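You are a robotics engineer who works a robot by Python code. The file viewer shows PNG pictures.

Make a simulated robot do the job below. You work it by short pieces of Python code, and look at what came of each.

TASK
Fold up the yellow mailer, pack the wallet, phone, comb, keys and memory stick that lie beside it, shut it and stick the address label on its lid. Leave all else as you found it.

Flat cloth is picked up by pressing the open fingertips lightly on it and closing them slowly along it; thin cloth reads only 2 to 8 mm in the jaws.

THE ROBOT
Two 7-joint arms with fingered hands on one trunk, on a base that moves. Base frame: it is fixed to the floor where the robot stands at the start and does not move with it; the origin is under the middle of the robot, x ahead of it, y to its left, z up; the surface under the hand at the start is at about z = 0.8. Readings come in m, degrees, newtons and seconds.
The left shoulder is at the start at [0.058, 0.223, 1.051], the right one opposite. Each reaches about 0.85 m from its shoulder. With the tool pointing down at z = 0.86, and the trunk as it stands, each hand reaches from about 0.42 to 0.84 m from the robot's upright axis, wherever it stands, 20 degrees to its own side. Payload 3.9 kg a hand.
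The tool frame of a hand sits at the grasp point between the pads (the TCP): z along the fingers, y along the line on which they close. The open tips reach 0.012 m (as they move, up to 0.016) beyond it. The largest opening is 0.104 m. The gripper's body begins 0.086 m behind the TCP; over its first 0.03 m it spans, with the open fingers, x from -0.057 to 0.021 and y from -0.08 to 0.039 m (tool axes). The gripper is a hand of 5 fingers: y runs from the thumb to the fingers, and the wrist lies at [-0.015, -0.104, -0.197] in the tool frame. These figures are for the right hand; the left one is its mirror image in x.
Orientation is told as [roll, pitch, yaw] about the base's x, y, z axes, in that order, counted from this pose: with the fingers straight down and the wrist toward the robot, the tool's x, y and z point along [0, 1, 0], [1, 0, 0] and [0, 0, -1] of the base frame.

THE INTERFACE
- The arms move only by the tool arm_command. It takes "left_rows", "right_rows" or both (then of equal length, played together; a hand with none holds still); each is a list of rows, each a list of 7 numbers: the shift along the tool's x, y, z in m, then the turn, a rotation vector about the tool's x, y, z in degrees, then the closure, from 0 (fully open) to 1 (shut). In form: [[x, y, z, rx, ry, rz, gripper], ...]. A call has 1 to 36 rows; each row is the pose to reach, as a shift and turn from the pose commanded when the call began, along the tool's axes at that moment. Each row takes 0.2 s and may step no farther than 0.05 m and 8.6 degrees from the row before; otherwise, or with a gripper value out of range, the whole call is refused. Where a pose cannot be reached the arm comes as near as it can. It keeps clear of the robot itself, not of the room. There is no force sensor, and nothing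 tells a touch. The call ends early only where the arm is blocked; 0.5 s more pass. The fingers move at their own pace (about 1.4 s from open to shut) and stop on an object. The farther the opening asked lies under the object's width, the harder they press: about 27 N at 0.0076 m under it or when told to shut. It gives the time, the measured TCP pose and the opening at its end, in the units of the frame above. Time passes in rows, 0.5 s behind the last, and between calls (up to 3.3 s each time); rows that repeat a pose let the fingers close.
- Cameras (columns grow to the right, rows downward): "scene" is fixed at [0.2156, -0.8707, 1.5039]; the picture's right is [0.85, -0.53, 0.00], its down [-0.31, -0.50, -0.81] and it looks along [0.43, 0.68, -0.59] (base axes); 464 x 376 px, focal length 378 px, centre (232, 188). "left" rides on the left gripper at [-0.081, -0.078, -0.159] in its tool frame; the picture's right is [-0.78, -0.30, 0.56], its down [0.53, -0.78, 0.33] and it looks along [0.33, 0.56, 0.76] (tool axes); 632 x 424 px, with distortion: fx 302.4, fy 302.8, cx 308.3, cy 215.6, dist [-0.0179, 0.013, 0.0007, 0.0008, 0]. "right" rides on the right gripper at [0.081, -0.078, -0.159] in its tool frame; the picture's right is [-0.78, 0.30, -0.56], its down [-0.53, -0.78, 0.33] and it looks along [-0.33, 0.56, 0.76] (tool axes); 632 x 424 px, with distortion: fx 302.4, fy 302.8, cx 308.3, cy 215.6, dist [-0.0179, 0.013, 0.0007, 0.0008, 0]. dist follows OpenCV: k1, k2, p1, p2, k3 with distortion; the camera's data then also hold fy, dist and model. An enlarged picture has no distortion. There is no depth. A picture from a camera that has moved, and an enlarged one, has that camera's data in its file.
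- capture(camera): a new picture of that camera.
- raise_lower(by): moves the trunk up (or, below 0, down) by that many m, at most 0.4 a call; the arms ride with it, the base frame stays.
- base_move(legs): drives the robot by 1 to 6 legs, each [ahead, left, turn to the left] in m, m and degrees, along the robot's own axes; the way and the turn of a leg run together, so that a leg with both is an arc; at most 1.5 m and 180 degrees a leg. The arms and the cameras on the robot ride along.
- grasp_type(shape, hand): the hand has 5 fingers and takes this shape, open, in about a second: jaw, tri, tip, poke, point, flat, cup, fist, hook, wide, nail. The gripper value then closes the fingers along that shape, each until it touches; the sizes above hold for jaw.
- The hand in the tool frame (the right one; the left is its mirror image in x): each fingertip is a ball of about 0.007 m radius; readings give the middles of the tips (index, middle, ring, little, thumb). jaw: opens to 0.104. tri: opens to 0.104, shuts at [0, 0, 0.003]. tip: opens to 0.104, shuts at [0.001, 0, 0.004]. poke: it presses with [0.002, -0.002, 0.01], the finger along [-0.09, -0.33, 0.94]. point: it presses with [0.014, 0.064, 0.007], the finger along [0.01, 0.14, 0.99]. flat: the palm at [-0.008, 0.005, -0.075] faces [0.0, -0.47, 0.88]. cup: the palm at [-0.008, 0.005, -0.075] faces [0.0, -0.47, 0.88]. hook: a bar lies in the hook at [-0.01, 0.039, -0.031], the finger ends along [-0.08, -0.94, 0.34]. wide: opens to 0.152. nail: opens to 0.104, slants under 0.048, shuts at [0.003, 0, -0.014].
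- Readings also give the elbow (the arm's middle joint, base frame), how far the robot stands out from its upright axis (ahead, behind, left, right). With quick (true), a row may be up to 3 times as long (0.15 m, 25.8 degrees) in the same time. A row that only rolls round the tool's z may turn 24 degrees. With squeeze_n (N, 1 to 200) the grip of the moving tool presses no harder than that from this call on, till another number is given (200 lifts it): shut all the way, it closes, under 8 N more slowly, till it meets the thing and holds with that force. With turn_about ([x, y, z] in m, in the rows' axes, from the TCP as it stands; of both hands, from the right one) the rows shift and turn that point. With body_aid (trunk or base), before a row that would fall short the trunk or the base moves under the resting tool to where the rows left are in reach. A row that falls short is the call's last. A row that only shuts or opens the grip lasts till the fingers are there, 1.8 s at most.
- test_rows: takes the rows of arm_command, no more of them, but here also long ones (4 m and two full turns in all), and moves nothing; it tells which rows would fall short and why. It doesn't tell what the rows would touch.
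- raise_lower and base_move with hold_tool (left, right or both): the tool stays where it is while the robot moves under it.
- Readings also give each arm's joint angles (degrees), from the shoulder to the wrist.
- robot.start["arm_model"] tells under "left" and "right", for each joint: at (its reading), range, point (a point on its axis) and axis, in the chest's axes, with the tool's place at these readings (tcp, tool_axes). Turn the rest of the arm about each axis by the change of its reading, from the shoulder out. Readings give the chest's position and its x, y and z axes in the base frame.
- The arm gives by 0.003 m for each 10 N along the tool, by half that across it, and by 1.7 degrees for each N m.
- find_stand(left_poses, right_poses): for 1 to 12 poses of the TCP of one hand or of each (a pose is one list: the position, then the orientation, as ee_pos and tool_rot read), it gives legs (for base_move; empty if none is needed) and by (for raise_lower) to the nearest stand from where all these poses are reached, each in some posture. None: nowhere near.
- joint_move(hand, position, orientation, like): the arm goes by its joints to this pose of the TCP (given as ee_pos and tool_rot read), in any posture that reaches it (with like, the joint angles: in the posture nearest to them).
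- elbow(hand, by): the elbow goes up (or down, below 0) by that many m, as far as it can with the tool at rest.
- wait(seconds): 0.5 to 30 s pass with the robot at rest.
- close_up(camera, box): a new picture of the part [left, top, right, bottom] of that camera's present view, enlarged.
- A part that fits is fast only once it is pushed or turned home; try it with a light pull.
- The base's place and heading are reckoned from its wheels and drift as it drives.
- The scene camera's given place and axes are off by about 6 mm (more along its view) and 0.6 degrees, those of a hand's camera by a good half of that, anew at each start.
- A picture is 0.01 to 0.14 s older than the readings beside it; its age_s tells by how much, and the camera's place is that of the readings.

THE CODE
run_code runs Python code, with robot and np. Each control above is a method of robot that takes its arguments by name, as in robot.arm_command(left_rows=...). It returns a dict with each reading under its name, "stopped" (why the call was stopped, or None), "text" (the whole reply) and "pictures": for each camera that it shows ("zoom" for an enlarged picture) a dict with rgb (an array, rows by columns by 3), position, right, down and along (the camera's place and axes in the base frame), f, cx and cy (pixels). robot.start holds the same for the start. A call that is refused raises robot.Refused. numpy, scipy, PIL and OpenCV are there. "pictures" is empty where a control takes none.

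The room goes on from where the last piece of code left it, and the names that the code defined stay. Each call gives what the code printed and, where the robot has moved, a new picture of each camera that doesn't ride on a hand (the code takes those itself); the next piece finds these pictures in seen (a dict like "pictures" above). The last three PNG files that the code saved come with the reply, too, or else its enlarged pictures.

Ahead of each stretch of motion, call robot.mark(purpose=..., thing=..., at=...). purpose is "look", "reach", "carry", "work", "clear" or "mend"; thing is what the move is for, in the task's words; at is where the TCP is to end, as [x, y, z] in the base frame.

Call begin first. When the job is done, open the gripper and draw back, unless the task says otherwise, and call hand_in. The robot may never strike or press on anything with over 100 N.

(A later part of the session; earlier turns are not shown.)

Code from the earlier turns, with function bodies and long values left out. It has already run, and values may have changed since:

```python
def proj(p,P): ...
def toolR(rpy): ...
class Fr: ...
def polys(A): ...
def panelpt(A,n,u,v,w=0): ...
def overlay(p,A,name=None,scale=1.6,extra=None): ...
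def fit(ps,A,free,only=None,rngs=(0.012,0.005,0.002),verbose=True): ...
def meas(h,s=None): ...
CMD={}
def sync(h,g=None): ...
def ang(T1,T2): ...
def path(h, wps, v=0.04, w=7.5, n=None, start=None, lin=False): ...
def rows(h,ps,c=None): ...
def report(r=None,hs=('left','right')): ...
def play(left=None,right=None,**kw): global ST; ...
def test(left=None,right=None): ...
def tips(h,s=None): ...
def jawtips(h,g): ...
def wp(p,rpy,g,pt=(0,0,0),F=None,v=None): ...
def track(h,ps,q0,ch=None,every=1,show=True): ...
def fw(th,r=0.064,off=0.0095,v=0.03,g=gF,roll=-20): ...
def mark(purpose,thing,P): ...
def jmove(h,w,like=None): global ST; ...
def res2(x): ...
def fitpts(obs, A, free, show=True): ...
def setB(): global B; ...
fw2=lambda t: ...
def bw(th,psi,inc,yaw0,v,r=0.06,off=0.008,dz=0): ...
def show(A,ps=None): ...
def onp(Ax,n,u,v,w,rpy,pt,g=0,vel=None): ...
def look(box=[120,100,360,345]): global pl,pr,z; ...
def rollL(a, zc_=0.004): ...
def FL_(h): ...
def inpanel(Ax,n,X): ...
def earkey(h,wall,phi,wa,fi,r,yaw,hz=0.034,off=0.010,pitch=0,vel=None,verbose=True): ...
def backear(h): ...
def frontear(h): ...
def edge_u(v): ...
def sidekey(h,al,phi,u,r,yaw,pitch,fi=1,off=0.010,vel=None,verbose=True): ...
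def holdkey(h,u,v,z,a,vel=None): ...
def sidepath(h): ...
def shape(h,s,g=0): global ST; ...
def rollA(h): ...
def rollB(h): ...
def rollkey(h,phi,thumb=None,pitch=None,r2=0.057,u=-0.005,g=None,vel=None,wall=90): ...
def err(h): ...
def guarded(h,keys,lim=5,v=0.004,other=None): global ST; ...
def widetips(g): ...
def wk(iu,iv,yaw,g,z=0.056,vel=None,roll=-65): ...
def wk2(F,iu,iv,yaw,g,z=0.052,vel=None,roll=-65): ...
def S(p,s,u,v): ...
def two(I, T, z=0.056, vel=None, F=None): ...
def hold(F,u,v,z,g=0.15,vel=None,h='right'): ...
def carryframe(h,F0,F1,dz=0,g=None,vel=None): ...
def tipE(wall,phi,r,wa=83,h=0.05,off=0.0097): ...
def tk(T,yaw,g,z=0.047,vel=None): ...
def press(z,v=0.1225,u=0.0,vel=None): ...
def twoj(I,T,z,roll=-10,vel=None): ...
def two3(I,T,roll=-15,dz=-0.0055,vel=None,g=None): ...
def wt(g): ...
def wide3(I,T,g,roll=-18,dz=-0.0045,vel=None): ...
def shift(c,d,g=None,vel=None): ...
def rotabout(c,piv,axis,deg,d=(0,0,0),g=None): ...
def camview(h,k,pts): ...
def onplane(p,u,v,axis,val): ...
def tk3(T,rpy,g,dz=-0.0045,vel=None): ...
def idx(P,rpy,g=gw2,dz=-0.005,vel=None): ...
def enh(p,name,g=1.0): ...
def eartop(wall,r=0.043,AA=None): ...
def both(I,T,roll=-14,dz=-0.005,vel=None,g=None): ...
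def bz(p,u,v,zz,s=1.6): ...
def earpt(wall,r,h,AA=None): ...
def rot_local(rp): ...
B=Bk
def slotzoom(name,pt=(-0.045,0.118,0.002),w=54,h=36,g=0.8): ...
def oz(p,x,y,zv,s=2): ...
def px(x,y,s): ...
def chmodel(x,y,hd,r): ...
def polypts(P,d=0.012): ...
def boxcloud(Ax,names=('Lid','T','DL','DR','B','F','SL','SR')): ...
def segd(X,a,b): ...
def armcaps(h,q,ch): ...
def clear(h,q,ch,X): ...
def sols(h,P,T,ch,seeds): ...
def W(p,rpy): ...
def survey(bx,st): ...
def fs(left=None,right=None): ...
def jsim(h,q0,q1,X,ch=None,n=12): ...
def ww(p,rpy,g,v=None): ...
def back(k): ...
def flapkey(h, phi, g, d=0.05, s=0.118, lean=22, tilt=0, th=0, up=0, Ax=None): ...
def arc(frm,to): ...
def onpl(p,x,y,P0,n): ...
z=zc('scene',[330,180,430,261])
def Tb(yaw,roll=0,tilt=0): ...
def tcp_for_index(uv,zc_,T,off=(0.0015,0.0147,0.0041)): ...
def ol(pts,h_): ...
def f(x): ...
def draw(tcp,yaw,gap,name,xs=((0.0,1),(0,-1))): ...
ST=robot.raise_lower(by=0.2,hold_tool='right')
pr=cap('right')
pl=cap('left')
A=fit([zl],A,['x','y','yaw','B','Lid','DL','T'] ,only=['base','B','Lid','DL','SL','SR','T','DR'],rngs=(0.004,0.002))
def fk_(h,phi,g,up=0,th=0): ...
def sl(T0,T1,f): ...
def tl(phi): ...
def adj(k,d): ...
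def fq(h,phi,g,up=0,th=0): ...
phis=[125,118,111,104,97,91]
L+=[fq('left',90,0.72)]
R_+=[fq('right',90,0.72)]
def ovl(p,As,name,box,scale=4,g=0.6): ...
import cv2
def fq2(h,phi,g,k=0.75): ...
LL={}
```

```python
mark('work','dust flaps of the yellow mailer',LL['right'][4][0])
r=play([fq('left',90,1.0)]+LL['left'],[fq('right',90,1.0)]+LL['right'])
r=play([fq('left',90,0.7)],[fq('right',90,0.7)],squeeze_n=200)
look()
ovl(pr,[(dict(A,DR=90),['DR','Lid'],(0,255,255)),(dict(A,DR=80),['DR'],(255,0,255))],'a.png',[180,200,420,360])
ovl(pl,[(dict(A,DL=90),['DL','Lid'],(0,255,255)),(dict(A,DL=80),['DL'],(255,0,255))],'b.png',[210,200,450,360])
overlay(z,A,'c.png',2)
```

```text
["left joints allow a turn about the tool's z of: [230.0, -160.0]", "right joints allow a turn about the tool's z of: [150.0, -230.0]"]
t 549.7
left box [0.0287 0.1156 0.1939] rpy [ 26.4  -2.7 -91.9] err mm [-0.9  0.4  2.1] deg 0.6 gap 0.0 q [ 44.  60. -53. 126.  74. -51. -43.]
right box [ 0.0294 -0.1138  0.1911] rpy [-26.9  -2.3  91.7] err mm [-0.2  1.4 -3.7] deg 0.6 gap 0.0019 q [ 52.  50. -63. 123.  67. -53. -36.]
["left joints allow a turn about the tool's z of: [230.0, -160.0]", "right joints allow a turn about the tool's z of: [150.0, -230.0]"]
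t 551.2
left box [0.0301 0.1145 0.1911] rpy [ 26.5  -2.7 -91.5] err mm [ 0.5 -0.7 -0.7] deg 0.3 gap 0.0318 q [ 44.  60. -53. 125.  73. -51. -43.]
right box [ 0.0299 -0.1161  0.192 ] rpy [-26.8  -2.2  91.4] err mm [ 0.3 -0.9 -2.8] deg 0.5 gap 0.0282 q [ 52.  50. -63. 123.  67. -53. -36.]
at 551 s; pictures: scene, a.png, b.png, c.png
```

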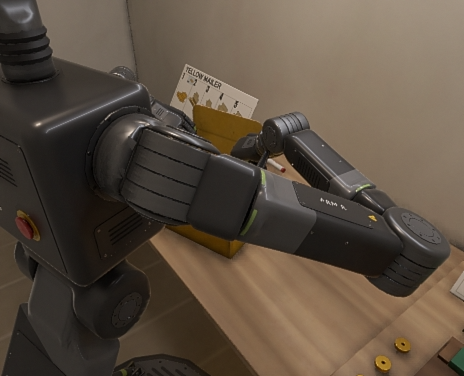

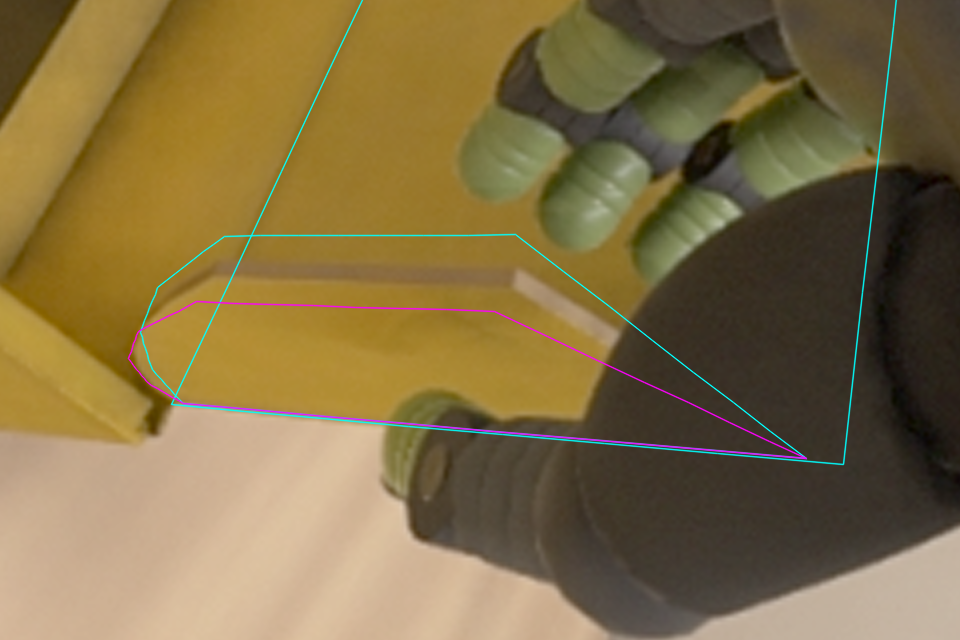

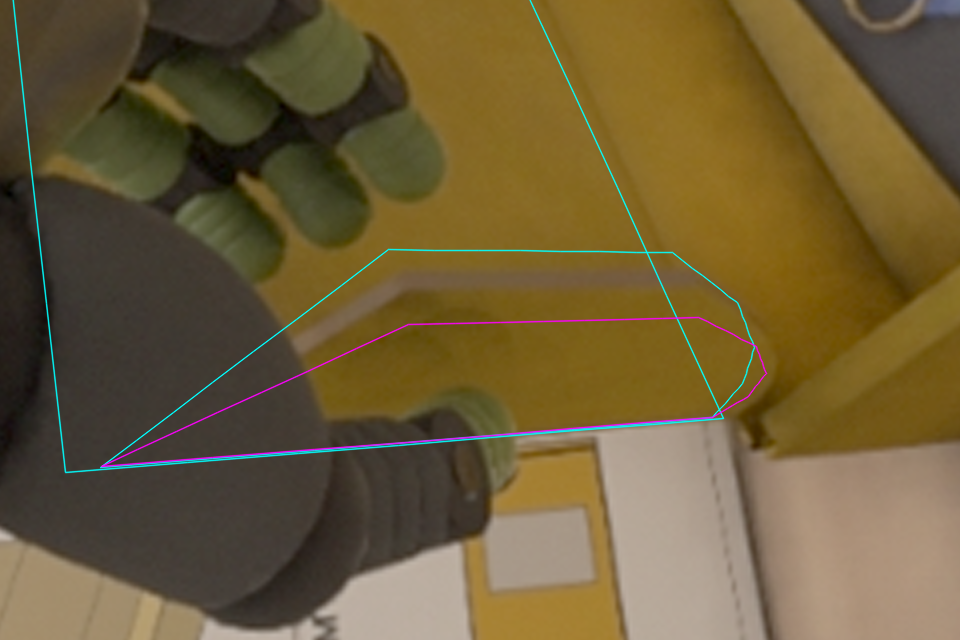

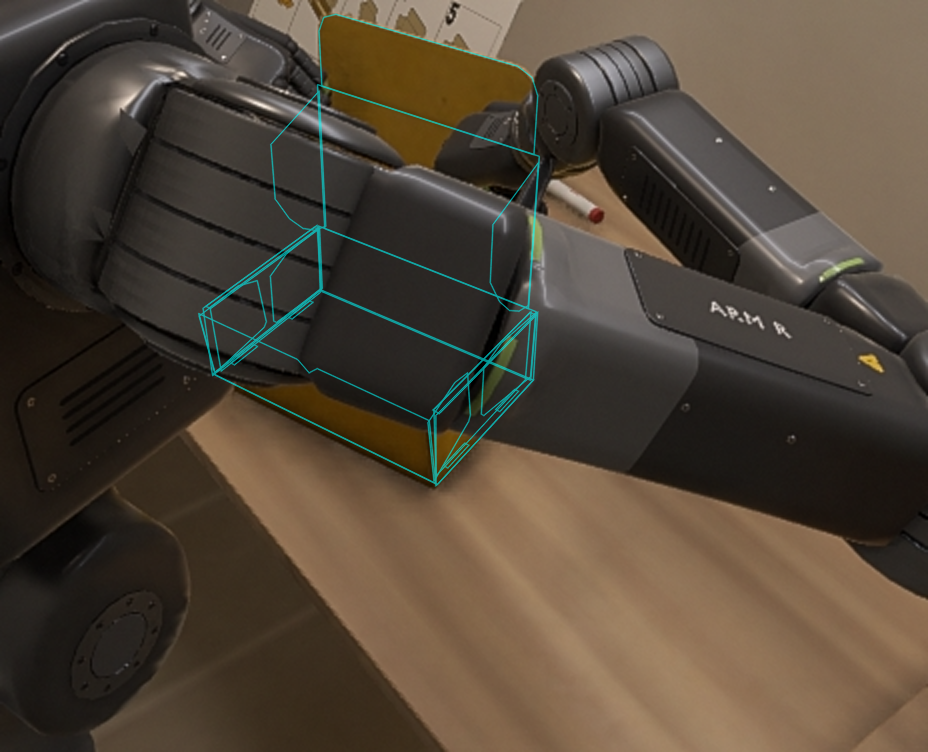

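```python
A['DL']=A['DR']=84; A['F']=84
def tkey(th,tau,pitch,g,t=0.054,v0=-0.04,yaw=0,Ax=None,up=0):
    Ax=Ax or A; A2=dict(Ax,Lid=Ax['Lid']+th,T=tau)
    P=panelpt(A2,'T',0.3095+t,v0,-0.00135); T=B.R@toolR((0,pitch,yaw))
    return (P-T@np.array([0,0,0.003])+np.array([0,0,up]),T,g)
print(np.round(B.b(tkey(0,0,-30,1)[0]),3))
W=[fq('right',88,0.7,up=0.045), wp((0.005,-0.085,0.30),(-14,-14,55),0.6), tkey(0,0,-30,0.55,up=0.055), tkey(0,0,-30,0.55)]
W[2]=adj(W[2],(-0.012,0,0))
R1=path('right',W)
qR=ST['right_joint angles']; qL=ST['left_joint angles']
q=track('right',R1,qR,every=2)
fold=[tkey(-15*f,104*f,-30-42*f,1.0) for f in np.linspace(0,1,11)[1:]]
q2=track('right',fold,q[-1],every=1)
for k in fold: print(np.round(B.b(k[0]),3))
```

```text
[ 0.085 -0.04   0.286]
0 [ 56.  52. -60. 127.  72. -56. -35.] err 0.000 0.0 margin 17 elbow [-0.2  -0.5   0.35] wrist [-0.06 -0.23  0.41]
2 [ 57.  51. -57. 132.  66. -60. -15.] err 0.000 0.0 margin 12 elbow [-0.19 -0.49  0.35] wrist [-0.08 -0.23  0.44]
4 [ 57.  47. -54. 136.  57. -67.   5.] err 0.000 0.0 margin 8 elbow [-0.18 -0.48  0.34] wrist [-0.1  -0.21  0.45]
6 [ 58.  42. -53. 137.  49. -76.  23.] err 0.000 0.0 margin 7 elbow [-0.16 -0.46  0.33] wrist [-0.11 -0.19  0.46]
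8 [ 58.  35. -54. 139.  35. -86.  37.] err 0.000 0.0 margin 5 elbow [-0.13 -0.42  0.32] wrist [-0.12 -0.16  0.47]
10 [ 59.  26. -57. 136.  22. -96.  48.] err 0.000 0.0 margin 8 elbow [-0.11 -0.38  0.31] wrist [-0.13 -0.12  0.47]
12 [  60.   19.  -60.  132.   10. -104.   57.] err 0.000 0.0 margin 11 elbow [-0.1  -0.34  0.31] wrist [-0.12 -0.08  0.46]
14 [  59.   15.  -63.  127.    0. -108.   64.] err 0.000 0.0 margin 7 elbow [-0.09 -0.32  0.3 ] wrist [-0.11 -0.05  0.45]
15 [  55.   17.  -67.  124.   -4. -102.   67.] err 0.000 0.0 margin 13 elbow [-0.11 -0.33  0.28] wrist [-0.1  -0.06  0.41]
0 [  54.   18.  -70.  126.  -10. -101.   68.] err 0.000 0.0 margin 14 elbow [-0.11 -0.34  0.28] wrist [-0.12 -0.06  0.39]
1 [  53.   19.  -74.  127.  -16. -100.   70.] err 0.000 0.0 margin 15 elbow [-0.12 -0.34  0.27] wrist [-0.13 -0.06  0.37]
2 [ 52.  20. -77. 127. -23. -99.  72.] err 0.000 0.0 margin 16 elbow [-0.12 -0.34  0.27] wrist [-0.14 -0.06  0.35]
3 [ 51.  21. -81. 127. -29. -98.  74.] err 0.000 0.0 margin 17 elbow [-0.13 -0.35  0.26] wrist [-0.15 -0.06  0.33]
4 [ 49.  22. -84. 126. -36. -97.  77.] err 0.000 0.0 margin 18 elbow [-0.14 -0.35  0.26] wrist [-0.15 -0.05  0.31]
5 [ 48.  22. -87. 125. -43. -95.  80.] err 0.000 0.0 margin 19 elbow [-0.14 -0.36  0.25] wrist [-0.16 -0.05  0.29]
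6 [ 47.  23. -90. 122. -49. -95.  83.] err 0.000 0.0 margin 20 elbow [-0.15 -0.36  0.25] wrist [-0.16 -0.05  0.27]
7 [ 46.  23. -93. 119. -55. -94.  87.] err 0.000 0.0 margin 21 elbow [-0.15 -0.36  0.24] wrist [-0.16 -0.05  0.24]
8 [ 46.  23. -95. 115. -61. -94.  91.] err 0.000 0.0 margin 21 elbow [-0.15 -0.36  0.24] wrist [-0.16 -0.05  0.21]
9 [ 45.  22. -97. 110. -66. -94.  95.] err 0.000 0.0 margin 21 elbow [-0.16 -0.35  0.24] wrist [-0.15 -0.05  0.19]
[ 0.081 -0.04   0.286]
[ 0.076 -0.04   0.284]
[ 0.072 -0.04   0.28 ]
[ 0.069 -0.04   0.276]
[ 0.066 -0.04   0.27 ]
[ 0.064 -0.04   0.263]
[ 0.063 -0.04   0.255]
[ 0.063 -0.04   0.246]
[ 0.065 -0.04   0.237]
[ 0.068 -0.04   0.227]
at 551 s; pictures: none, as the robot has not moved
```

```python
pts=[(0.078,0.118,0.08),(0.03,0.118,0.08),(-0.083,0.11,0.078),(-0.083,-0.11,0.078),(0.078,-0.118,0.08),(-0.056,0.11,0.15),(0.085,0.11,0.23)]
print(camview('left',CMD['left'],pts))
for d in [(-0.02,0.09,0.03),(-0.02,0.10,0.0),(0,0.11,-0.02)]:
    k=adj(CMD['left'],d); print(d,np.round(B.b(k[0]),3),camview('left',k,pts))
    track('left',[k],qL)
for rpy,p in [((0,0,-90),(0.03,0.21,0.17)),((10,0,-90),(0.03,0.21,0.17)),((0,0,-70),(0.03,0.21,0.17)),((10,-10,-75),(0.03,0.22,0.19))]:
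    k=wp(p,rpy,0.7); print(rpy,p,camview('left',k,pts)); track('left',[k],qL)
```

```text
(array([-0.112,  0.201,  0.294]), [[394.0, 301.0], [431.0, 274.0], [556.0, 164.0], [394.0, 24.0], [319.0, 142.0], [448.0, 178.0], [227.0, 306.0]])
(-0.02, 0.09, 0.03) [0.01  0.205 0.222] (array([-0.132,  0.291,  0.324]), [[369.0, 237.0], [394.0, 210.0], [471.0, 119.0], [371.0, 23.0], [313.0, 122.0], [392.0, 125.0], [242.0, 226.0]])
0 [ 40.  79. -48. 126.  96. -45. -62.] err 0.000 0.0 margin 18 elbow [-0.29  0.52  0.41] wrist [-0.06  0.32  0.4 ]
(-0.02, 0.1, 0.0) [0.01  0.215 0.192] (array([-0.132,  0.301,  0.294]), [[345.0, 228.0], [369.0, 200.0], [443.0, 103.0], [350.0, 10.0], [295.0, 114.0], [358.0, 108.0], [210.0, 215.0]])
0 [ 37.  80. -50. 124.  97. -41. -67.] err 0.000 0.0 margin 20 elbow [-0.29  0.52  0.41] wrist [-0.06  0.33  0.37]
(0, 0.11, -0.02) [0.03  0.225 0.172] (array([-0.112,  0.311,  0.274]), [[337.0, 209.0], [361.0, 177.0], [438.0, 67.0], [343.0, -17.0], [288.0, 96.0], [347.0, 69.0], [191.0, 189.0]])
0 [ 34.  77. -49. 118.  98. -42. -72.] err 0.000 0.0 margin 26 elbow [-0.29  0.52  0.39] wrist [-0.04  0.34  0.35]
(0, 0, -90) (0.03, 0.21, 0.17) (array([-0.051,  0.288,  0.329]), [[297.0, 232.0], [333.0, 208.0], [429.0, 137.0], [343.0, 32.0], [254.0, 106.0], [374.0, 109.0], [165.0, 169.0]])
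0 [ 47.  60. -49. 102. 101. -74. -57.] err 0.000 0.0 margin 41 elbow [-0.21  0.48  0.34] wrist [0.05 0.31 0.37]
(10, 0, -90) (0.03, 0.21, 0.17) (array([-0.077,  0.288,  0.313]), [[312.0, 226.0], [345.0, 200.0], [438.0, 114.0], [344.0, 11.0], [265.0, 102.0], [368.0, 95.0], [170.0, 182.0]])
0 [ 43.  65. -49. 110.  97. -64. -59.] err 0.000 0.0 margin 34 elbow [-0.24  0.49  0.35] wrist [0.01 0.31 0.37]
(0, 0, -70) (0.03, 0.21, 0.17) (array([-0.073,  0.256,  0.329]), [[319.0, 207.0], [361.0, 195.0], [489.0, 151.0], [437.0, -12.0], [314.0, 54.0], [432.0, 112.0], [198.0, 125.0]])
0 [ 44.  66. -50. 111.  93. -61. -35.] err 0.000 0.0 margin 33 elbow [-0.24  0.49  0.36] wrist [0.01 0.31 0.37]
(10, -10, -75) (0.03, 0.22, 0.19) (array([-0.1  ,  0.29 ,  0.317]), [[353.0, 221.0], [389.0, 204.0], [509.0, 141.0], [445.0, 9.0], [341.0, 88.0], [434.0, 110.0], [233.0, 153.0]])
0 [ 36.  75. -46. 115. 103. -47. -52.] err 0.000 0.0 margin 29 elbow [-0.28  0.51  0.38] wrist [-0.02  0.35  0.37]
at 551 s; pictures: none, as the robot has not moved
```

```python
X=boxcloud(A)
def tipclear(h,ps,X):
    return [round(float(min(np.linalg.norm(X-(p[0]+p[1]@t),axis=1).min() for t in jawtips(h,p[2]))-0.007),3) for p in ps]
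W=[fq('right',88,0.7,up=0.045), wp((0.005,-0.08,0.305),(-14,-14,55),0.6), adj(tkey(0,0,-30,0.55,up=0.052,v0=-0.025),(-0.008,0,0)), tkey(0,0,-30,0.55,v0=-0.025)+(0.025,)]
R1=path('right',W)
L1=path('left',[fq('left',88,0.7,up=0.045), wp((0.012,0.165,0.228),(19,-1,-90),0.7), wp((0.025,0.215,0.19),(10,0,-90),0.7)],v=0.025)
print(len(R1),len(L1))
print(tipclear('right',R1,X)); print(tipclear('left',L1,X))
n=max(len(R1),len(L1)); test(L1+[L1[-1]]*(n-len(L1)),R1+[R1[-1]]*(n-len(R1)))
```

```text
16 7
[0.027, 0.041, 0.04, 0.04, 0.041, 0.041, 0.039, 0.037, 0.035, 0.032, 0.033, 0.037, 0.037, 0.031, 0.022, 0.016]
[0.016, 0.027, 0.023, 0.024, 0.035, 0.049, 0.065]
16 rows: every row is in reach
left fingertips at the last pose, as now bent (base frame): [[0.544, 0.023, 0.99], [0.56, 0.029, 0.993], [0.574, 0.035, 0.999], [0.586, 0.038, 1.015], [0.531, 0.067, 0.992]]
right fingertips at the last pose, as now bent (base frame): [[0.707, -0.136, 1.096], [0.715, -0.151, 1.096], [0.72, -0.167, 1.1], [0.722, -0.183, 1.111], [0.673, -0.159, 1.073]]
at 551 s; pictures: scene
```

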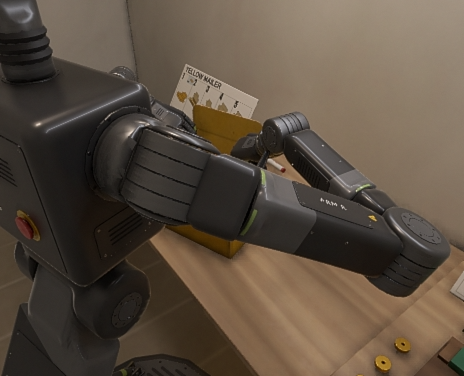

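```python
mark('reach','tuck flap of the yellow mailer',R1[-1][0])
r=play(L1,R1)
look(); show(A)
```

```text
["left joints allow a turn about the tool's z of: [160.0, -130.0]", "right joints allow a turn about the tool's z of: [40.0, -270.0]"]
t 554.9
left box [0.0223 0.2165 0.1896] rpy [  9.9  -0.1 -90. ] err mm [-2.7  1.5 -0.4] deg 0.1 gap 0.0318 q [ 45.  68. -49. 113. 100. -65. -58.]
right box [ 0.08   -0.0234  0.2836] rpy [ -0.2 -30.2   0.4] err mm [-5.2  1.6 -2.9] deg 0.4 gap 0.0451 q [  56.   15.  -70.  124.   -5. -104.   68.]
at 555 s; pictures: scene, a.png, b.png, c.png
```

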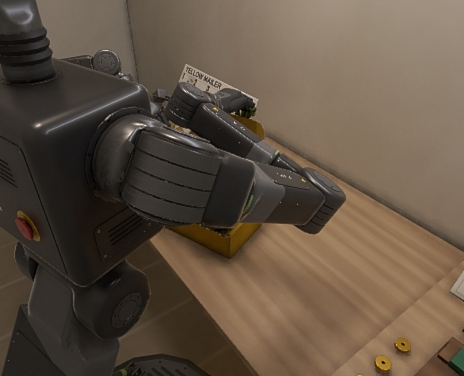

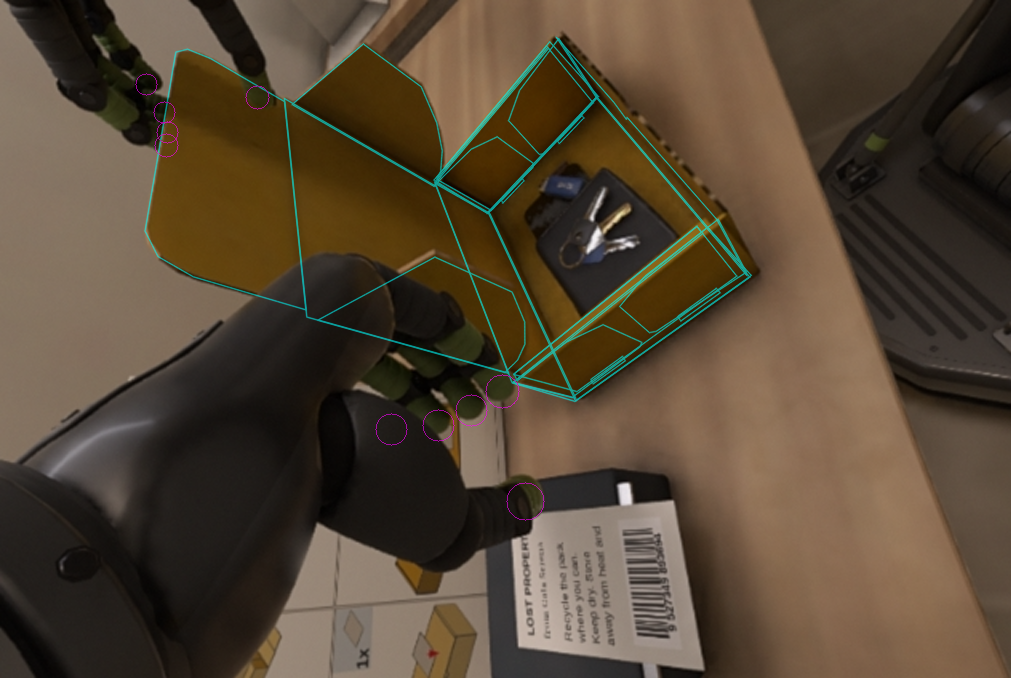

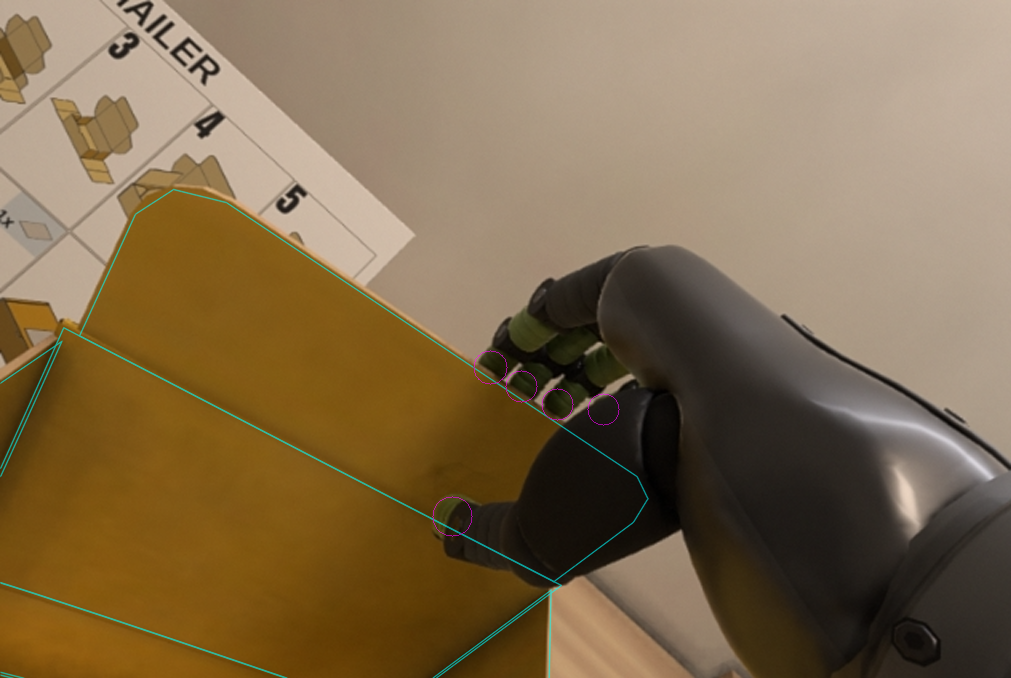

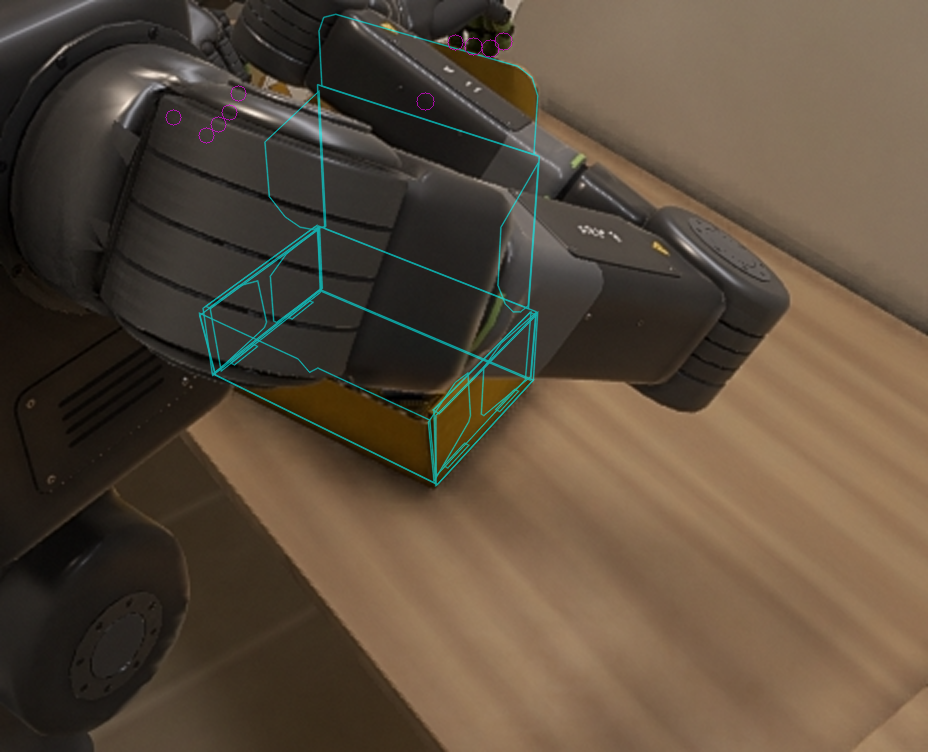

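```python
A1=fit([pl,pr],A,['x','y','yaw','F','Lid','DL','DR','T'],rngs=(0.005,0.002))
fold=[adj(tkey(-15*f,104*f,-30-42*f,1.0,v0=-0.025),(0.003,0,0.002)) for f in np.linspace(0,1,11)[1:]]
k0=CMD['right']; k0=(k0[0],k0[1],1.0)
test(None,[k0]+fold)
mark('work','tuck flap of the yellow mailer',fold[-1][0])
r=play(None,[k0]+fold[:5],squeeze_n=12)
look(); A['Lid']=0.7; show(dict(A,Lid=0.7-7.5,T=52))
```

```text
{'x': 0.6029, 'y': -0.1637, 'yaw': 24.0776, 'F': 82.0299, 'Lid': 1.4597, 'DL': 83.8378, 'DR': 85.7475, 'T': -5.7062} n 146 med mm 0.51
11 rows: every row is in reach
right fingertips at the last pose, as now bent (base frame): [[0.686, -0.145, 1.058], [0.694, -0.161, 1.059], [0.697, -0.178, 1.061], [0.693, -0.196, 1.066], [0.671, -0.159, 1.001]]
["right joints allow a turn about the tool's z of: [60.0, -130.0]"]
t 558.2
left box [0.0217 0.217  0.1901] rpy [  9.9  -0.1 -90. ] err mm [-3.3  2.   0.1] deg 0.1 gap 0.0318 q [ 45.  68. -49. 113. 100. -64. -58.]
right box [ 0.0635 -0.0223  0.2755] rpy [  0.2 -51.7   0.3] err mm [-5.5  2.7  3.7] deg 0.9 gap 0.0043 q [ 52.  19. -87. 125. -36. -99.  78.]
at 558 s; pictures: scene, a.png, b.png, c.png
```

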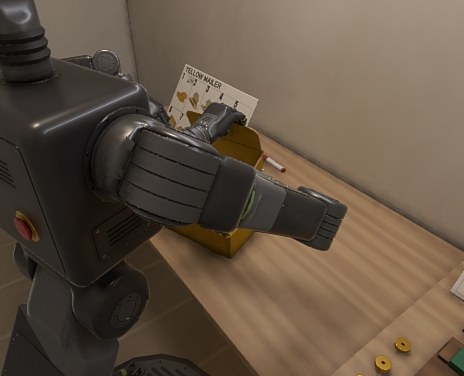

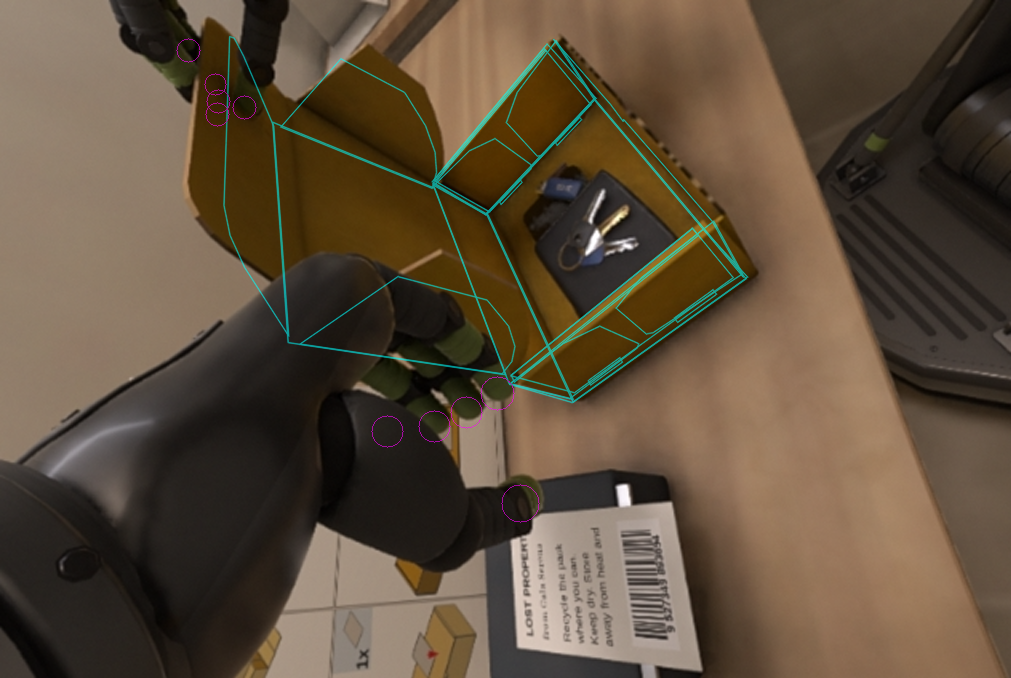

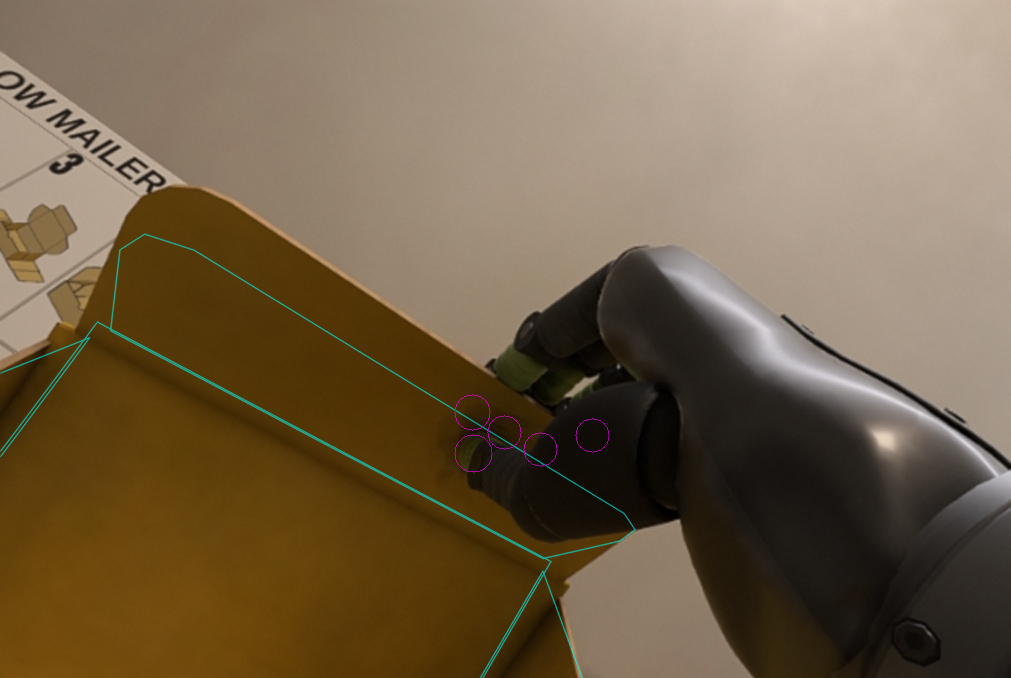

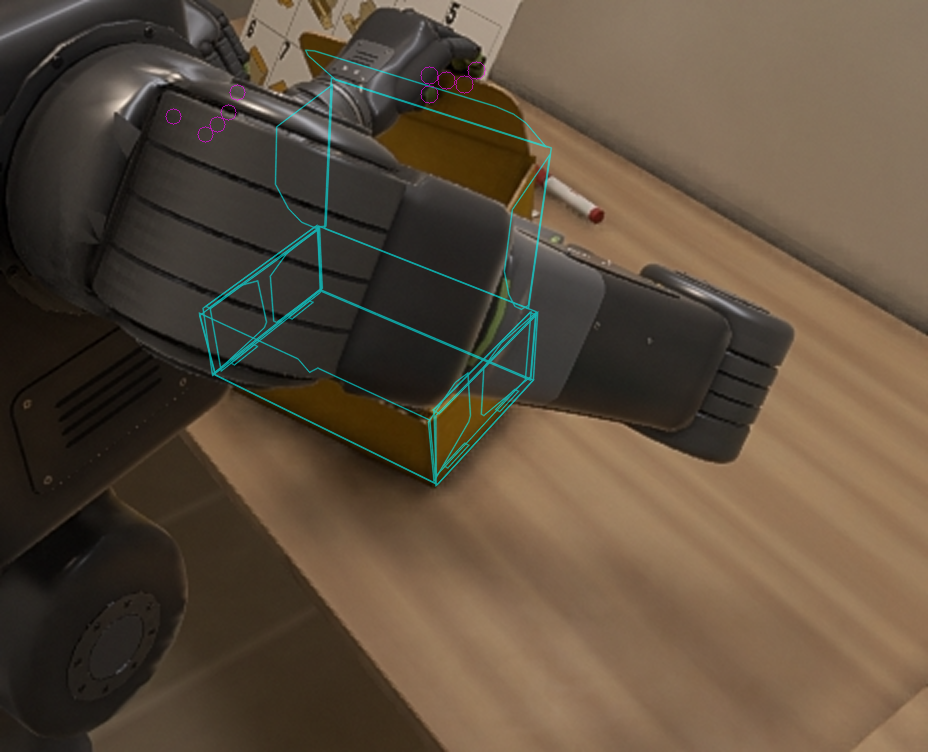

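```python
A2=fit([pl,pr],dict(A,Lid=3,T=20),['x','y','yaw','F','Lid','DL','DR','T'])
show(A2)
def relT(Ax,P,n='T'):
    o=panelpt(Ax,n,0.3095 if n=='T' else 0.1565,0,0); e=(panelpt(Ax,n,(0.3095 if n=='T' else 0.1565)+0.01,0,0)-o)/0.01; nn=(panelpt(Ax,n,0.3095 if n=='T' else 0.1565,0,0.01)-o)/0.01
    return np.round(np.c_[(P-o)@e,(P-o)@nn],4)
print(relT(A2,tips('right')).tolist()); print(ST['right_fingertips'])
```

```text
{'x': 0.5972, 'y': -0.1617, 'yaw': 24.2862, 'F': 84.8308, 'Lid': 0.8748, 'DL': 84.2678, 'DR': 82.1416, 'T': 23.8397} n 165 med mm 0.50
[[0.0487, -0.0134], [0.0489, -0.013], [0.0512, -0.013], [0.0685, -0.0158], [0.0422, 0.0001]]
[[0.0058, 0.0082, 0.0036], [-0.0104, 0.008, 0.0033], [-0.0281, 0.0092, 0.0013], [-0.0416, 0.0201, -0.0125], [-0.0002, -0.0067, 0.0028]]
at 558 s; pictures: a.png, b.png, c.png
```

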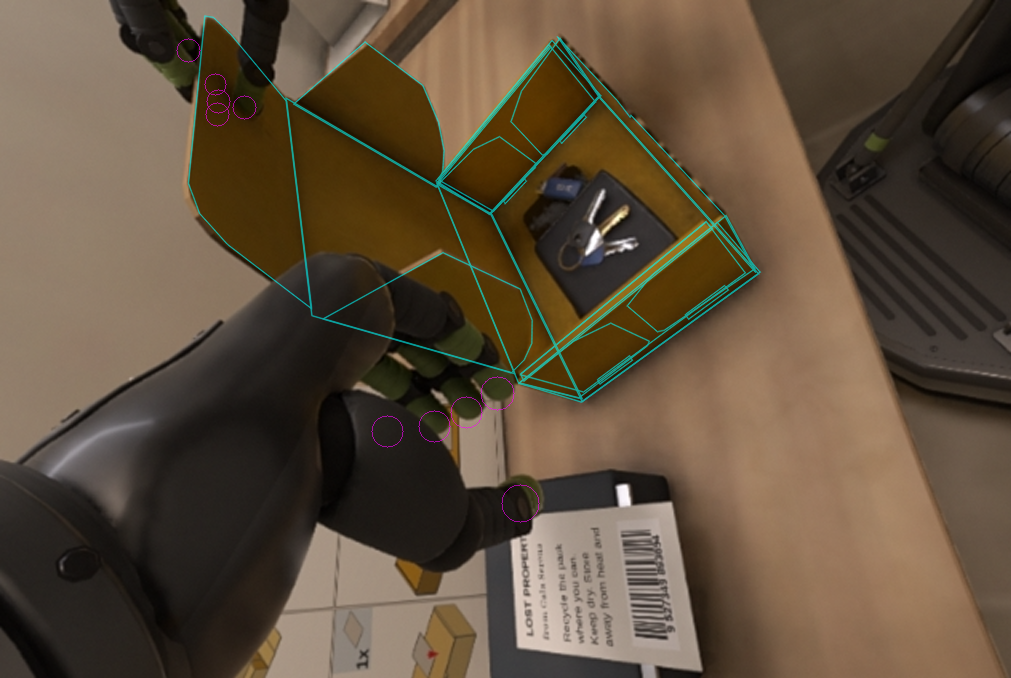

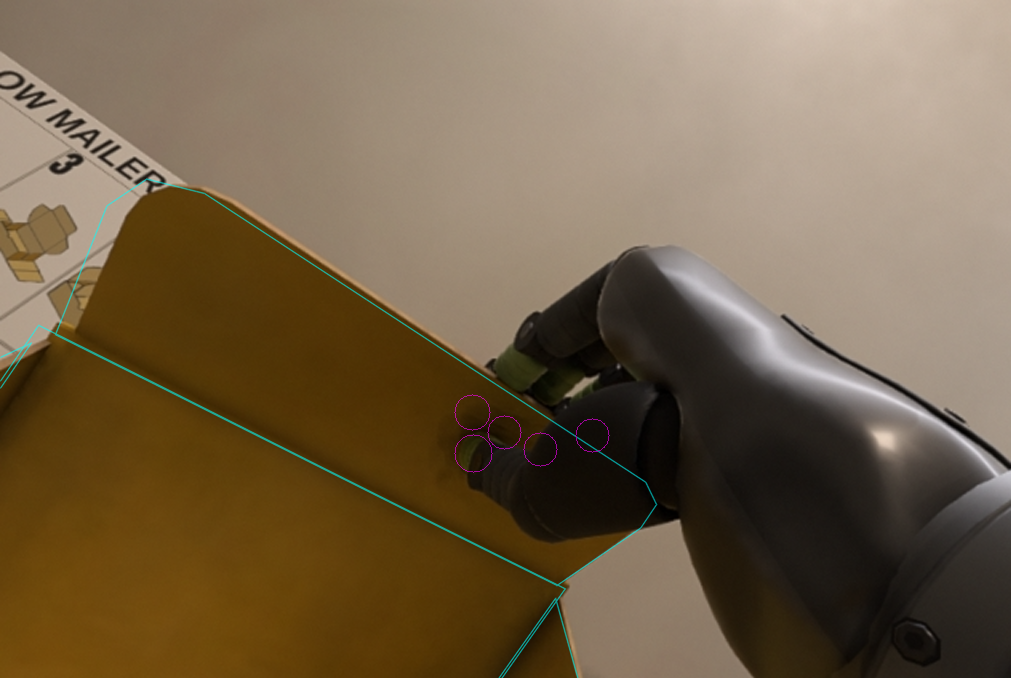

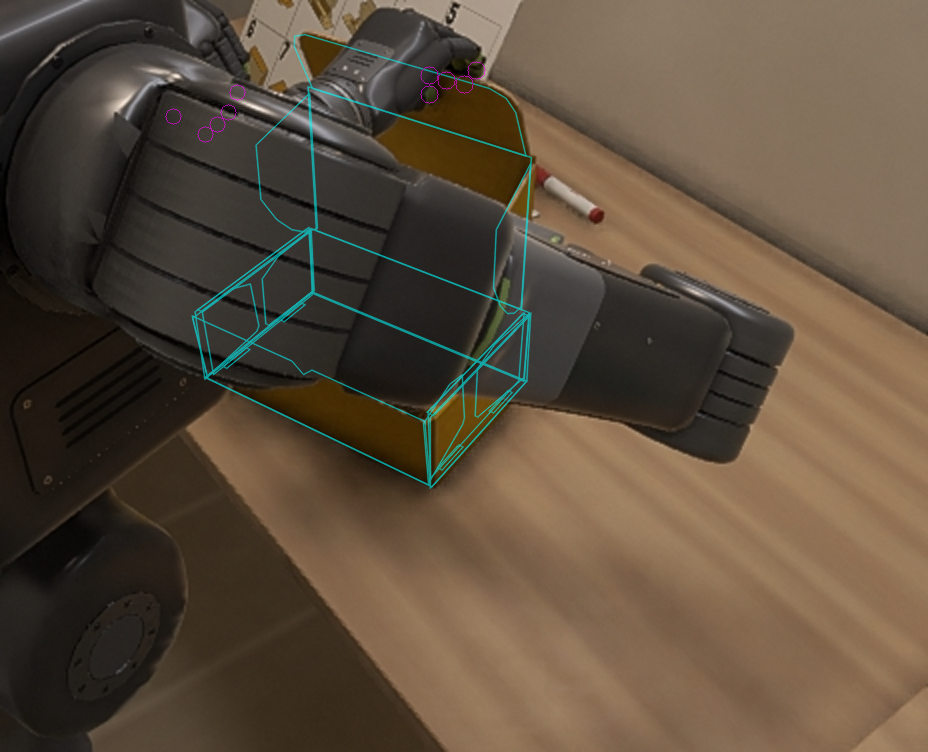

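```python
m=meas('right'); print(np.round(B.b(m[0]),4), np.round(B.b(tkey(2,24,-51.7,1,t=0.046,v0=-0.0223)[0]),4), np.round(B.b(CMD['right'][0]),4))
taus=np.linspace(24,100,9)[1:]
fold=[adj(tkey(np.interp(ta,[24,62,100],[2,1,-7]),ta,np.interp(ta,[24,62,100],[-51,-66,-76]),1.0,t=0.046,v0=-0.025),(0.005,0,-0.002)) for ta in taus]
for k in fold: print(np.round(B.b(k[0]),4))
track('right',fold,ST['right_joint angles'],every=2); test(None,fold)
```

```text
[ 0.0635 -0.0223  0.2755] [ 0.0584 -0.0223  0.2738] [ 0.0689 -0.025   0.2718]
[ 0.0575 -0.025   0.2681]
[ 0.0522 -0.025   0.2634]
[ 0.0477 -0.025   0.2578]
[ 0.0442 -0.025   0.2515]
[ 0.0469 -0.025   0.2458]
[ 0.0504 -0.025   0.2396]
[ 0.0546 -0.025   0.2331]
[ 0.0596 -0.025   0.2263]
0 [ 51.  19. -89. 124. -41. -99.  80.] err 0.000 0.0 margin 16 elbow [-0.13 -0.34  0.26] wrist [-0.16 -0.04  0.3 ]
2 [ 49.  20. -95. 121. -52. -99.  84.] err 0.000 0.0 margin 16 elbow [-0.14 -0.34  0.25] wrist [-0.18 -0.04  0.26]
4 [ 48.  20. -99. 116. -61. -99.  89.] err 0.000 0.0 margin 16 elbow [-0.14 -0.34  0.24] wrist [-0.17 -0.04  0.22]
6 [  48.   19. -102.  110.  -66.  -99.   95.] err 0.000 0.0 margin 16 elbow [-0.14 -0.34  0.24] wrist [-0.16 -0.04  0.19]
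7 [  48.   19. -102.  107.  -69.  -99.   97.] err 0.000 0.0 margin 16 elbow [-0.14 -0.34  0.24] wrist [-0.16 -0.04  0.17]
8 rows: every row is in reach
right fingertips at the last pose, as now bent (base frame): [[0.67, -0.153, 1.035], [0.677, -0.168, 1.035], [0.681, -0.185, 1.036], [0.678, -0.202, 1.05], [0.667, -0.16, 1.02]]
at 558 s; pictures: scene
```

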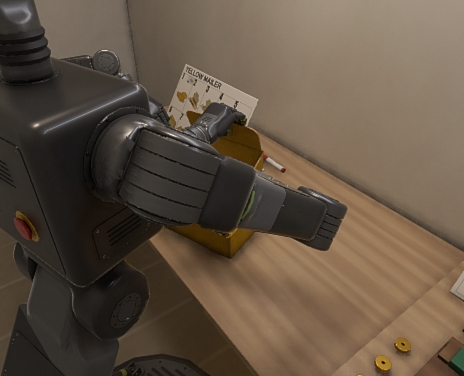

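```python
fold=[adj(k,(0.003,0,0)) for k in fold]
r=play(None,fold[:4],squeeze_n=25)
look(); A2=fit([pl,pr],dict(A,Lid=1.5,T=58),['x','y','yaw','Lid','T']); show(A2); print(relT(A2,tips('right')).tolist())
```

```text
["right joints allow a turn about the tool's z of: [80.0, -170.0]"]
t 559.5
left box [0.0223 0.2174 0.1906] rpy [  9.9  -0.2 -90. ] err mm [-2.7  2.4  0.6] deg 0.2 gap 0.0318 q [ 45.  68. -49. 113. 100. -64. -58.]
right box [ 0.0434 -0.0228  0.2527] rpy [ -0.3 -66.8   0.4] err mm [-3.8  2.2  1.2] deg 0.8 gap 0.0024 q [ 46.  20. -96. 119. -61. -98.  85.]
{'x': 0.599, 'y': -0.1652, 'yaw': 24.577, 'Lid': 0.2305, 'T': 63.1071} n 132 med mm 0.75
[[0.0413, -0.0092], [0.0413, -0.0097], [0.0439, -0.0104], [0.058, -0.017], [0.0433, 0.0025]]
at 560 s; pictures: scene, a.png, b.png, c.png
```

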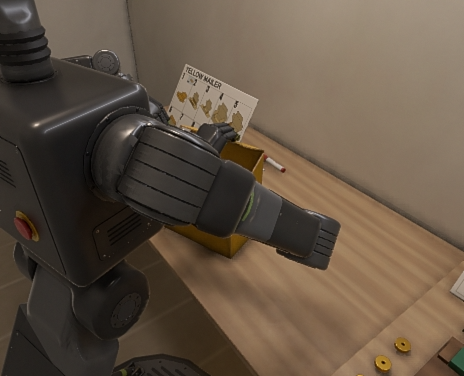

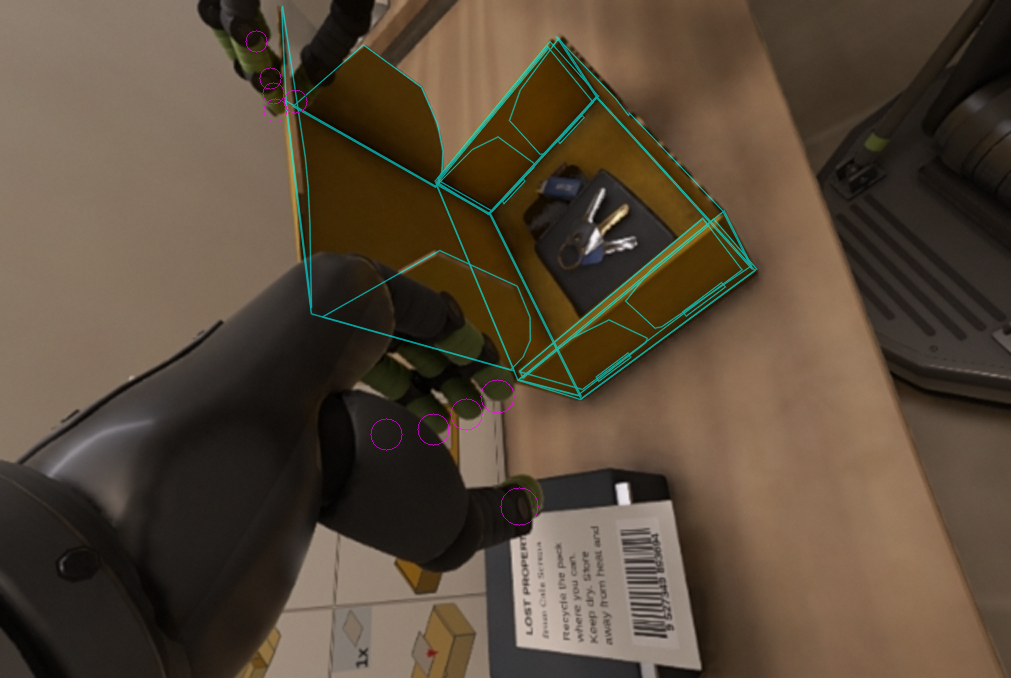

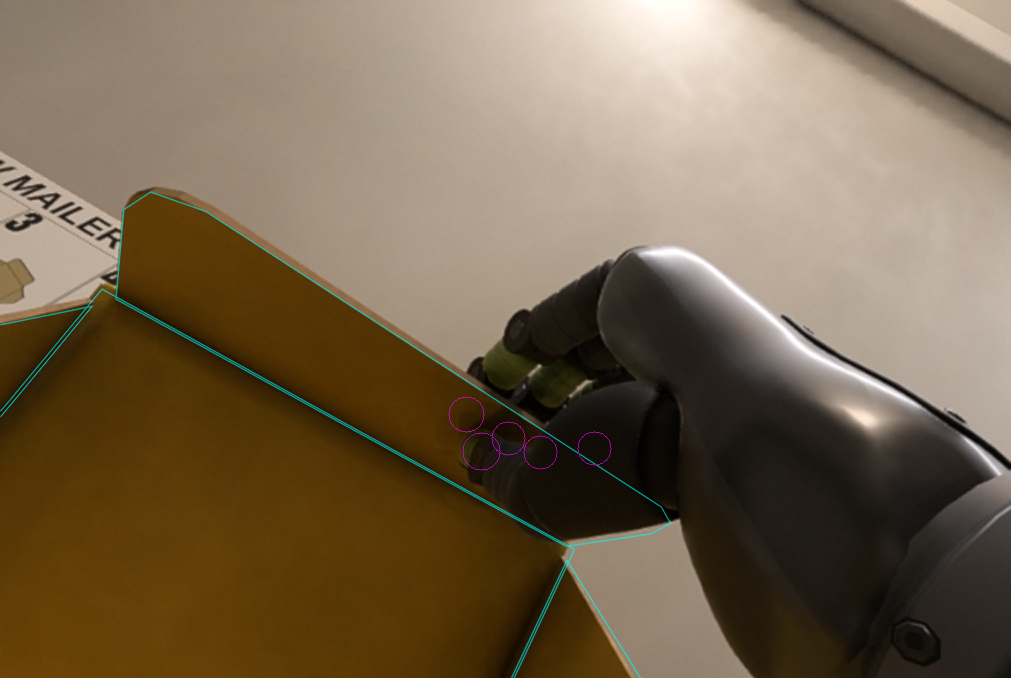

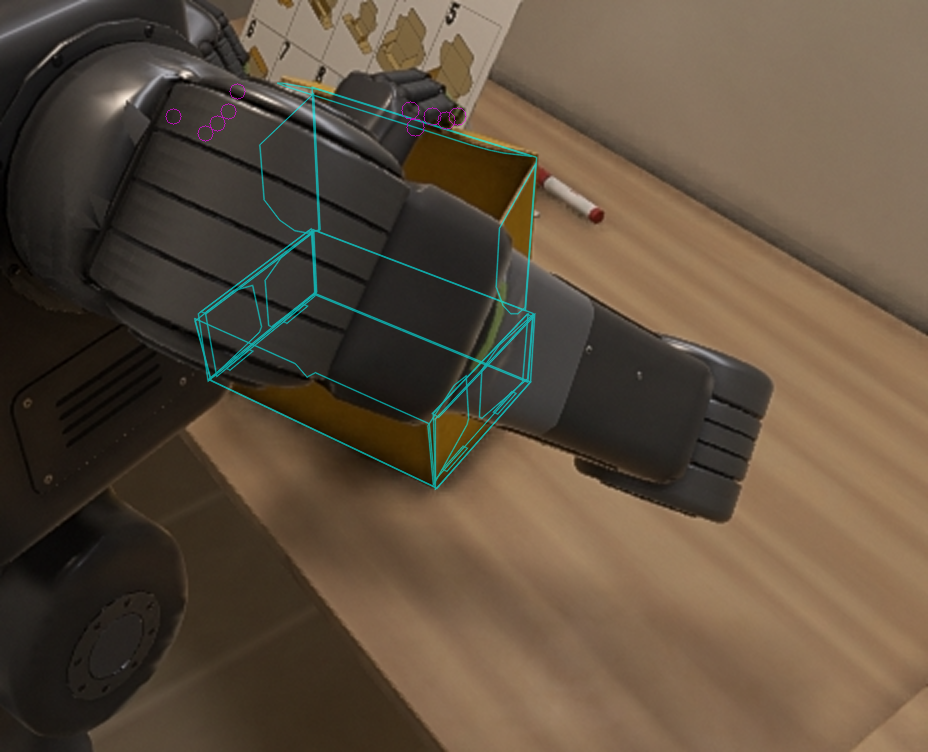

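```python
r=play(None,fold[4:])
look(); A2=fit([pl,pr],dict(A2,Lid=-7,T=100),['x','y','yaw','Lid','T']); show(A2); print(relT(A2,tips('right')).tolist())
```

```text
["right joints allow a turn about the tool's z of: [100.0, -180.0]"]
t 560.8
left box [0.0218 0.2166 0.191 ] rpy [  9.9  -0.1 -90. ] err mm [-3.2  1.6  1. ] deg 0.1 gap 0.0318 q [ 45.  68. -49. 113. 100. -64. -58.]
right box [ 0.058  -0.0223  0.2284] rpy [ -1.5 -76.8   1.8] err mm [-4.6  2.7  2.1] deg 0.9 gap 0.0021 q [  45.   19. -100.  107.  -72.  -96.   96.]
{'x': 0.5997, 'y': -0.1651, 'yaw': 24.6097, 'Lid': -8.9832, 'T': 101.1382} n 138 med mm 0.69
[[0.0438, -0.0073], [0.0434, -0.0078], [0.0471, -0.0083], [0.0577, -0.0152], [0.0479, 0.0046]]
at 561 s; pictures: scene, a.png, b.png, c.png
```

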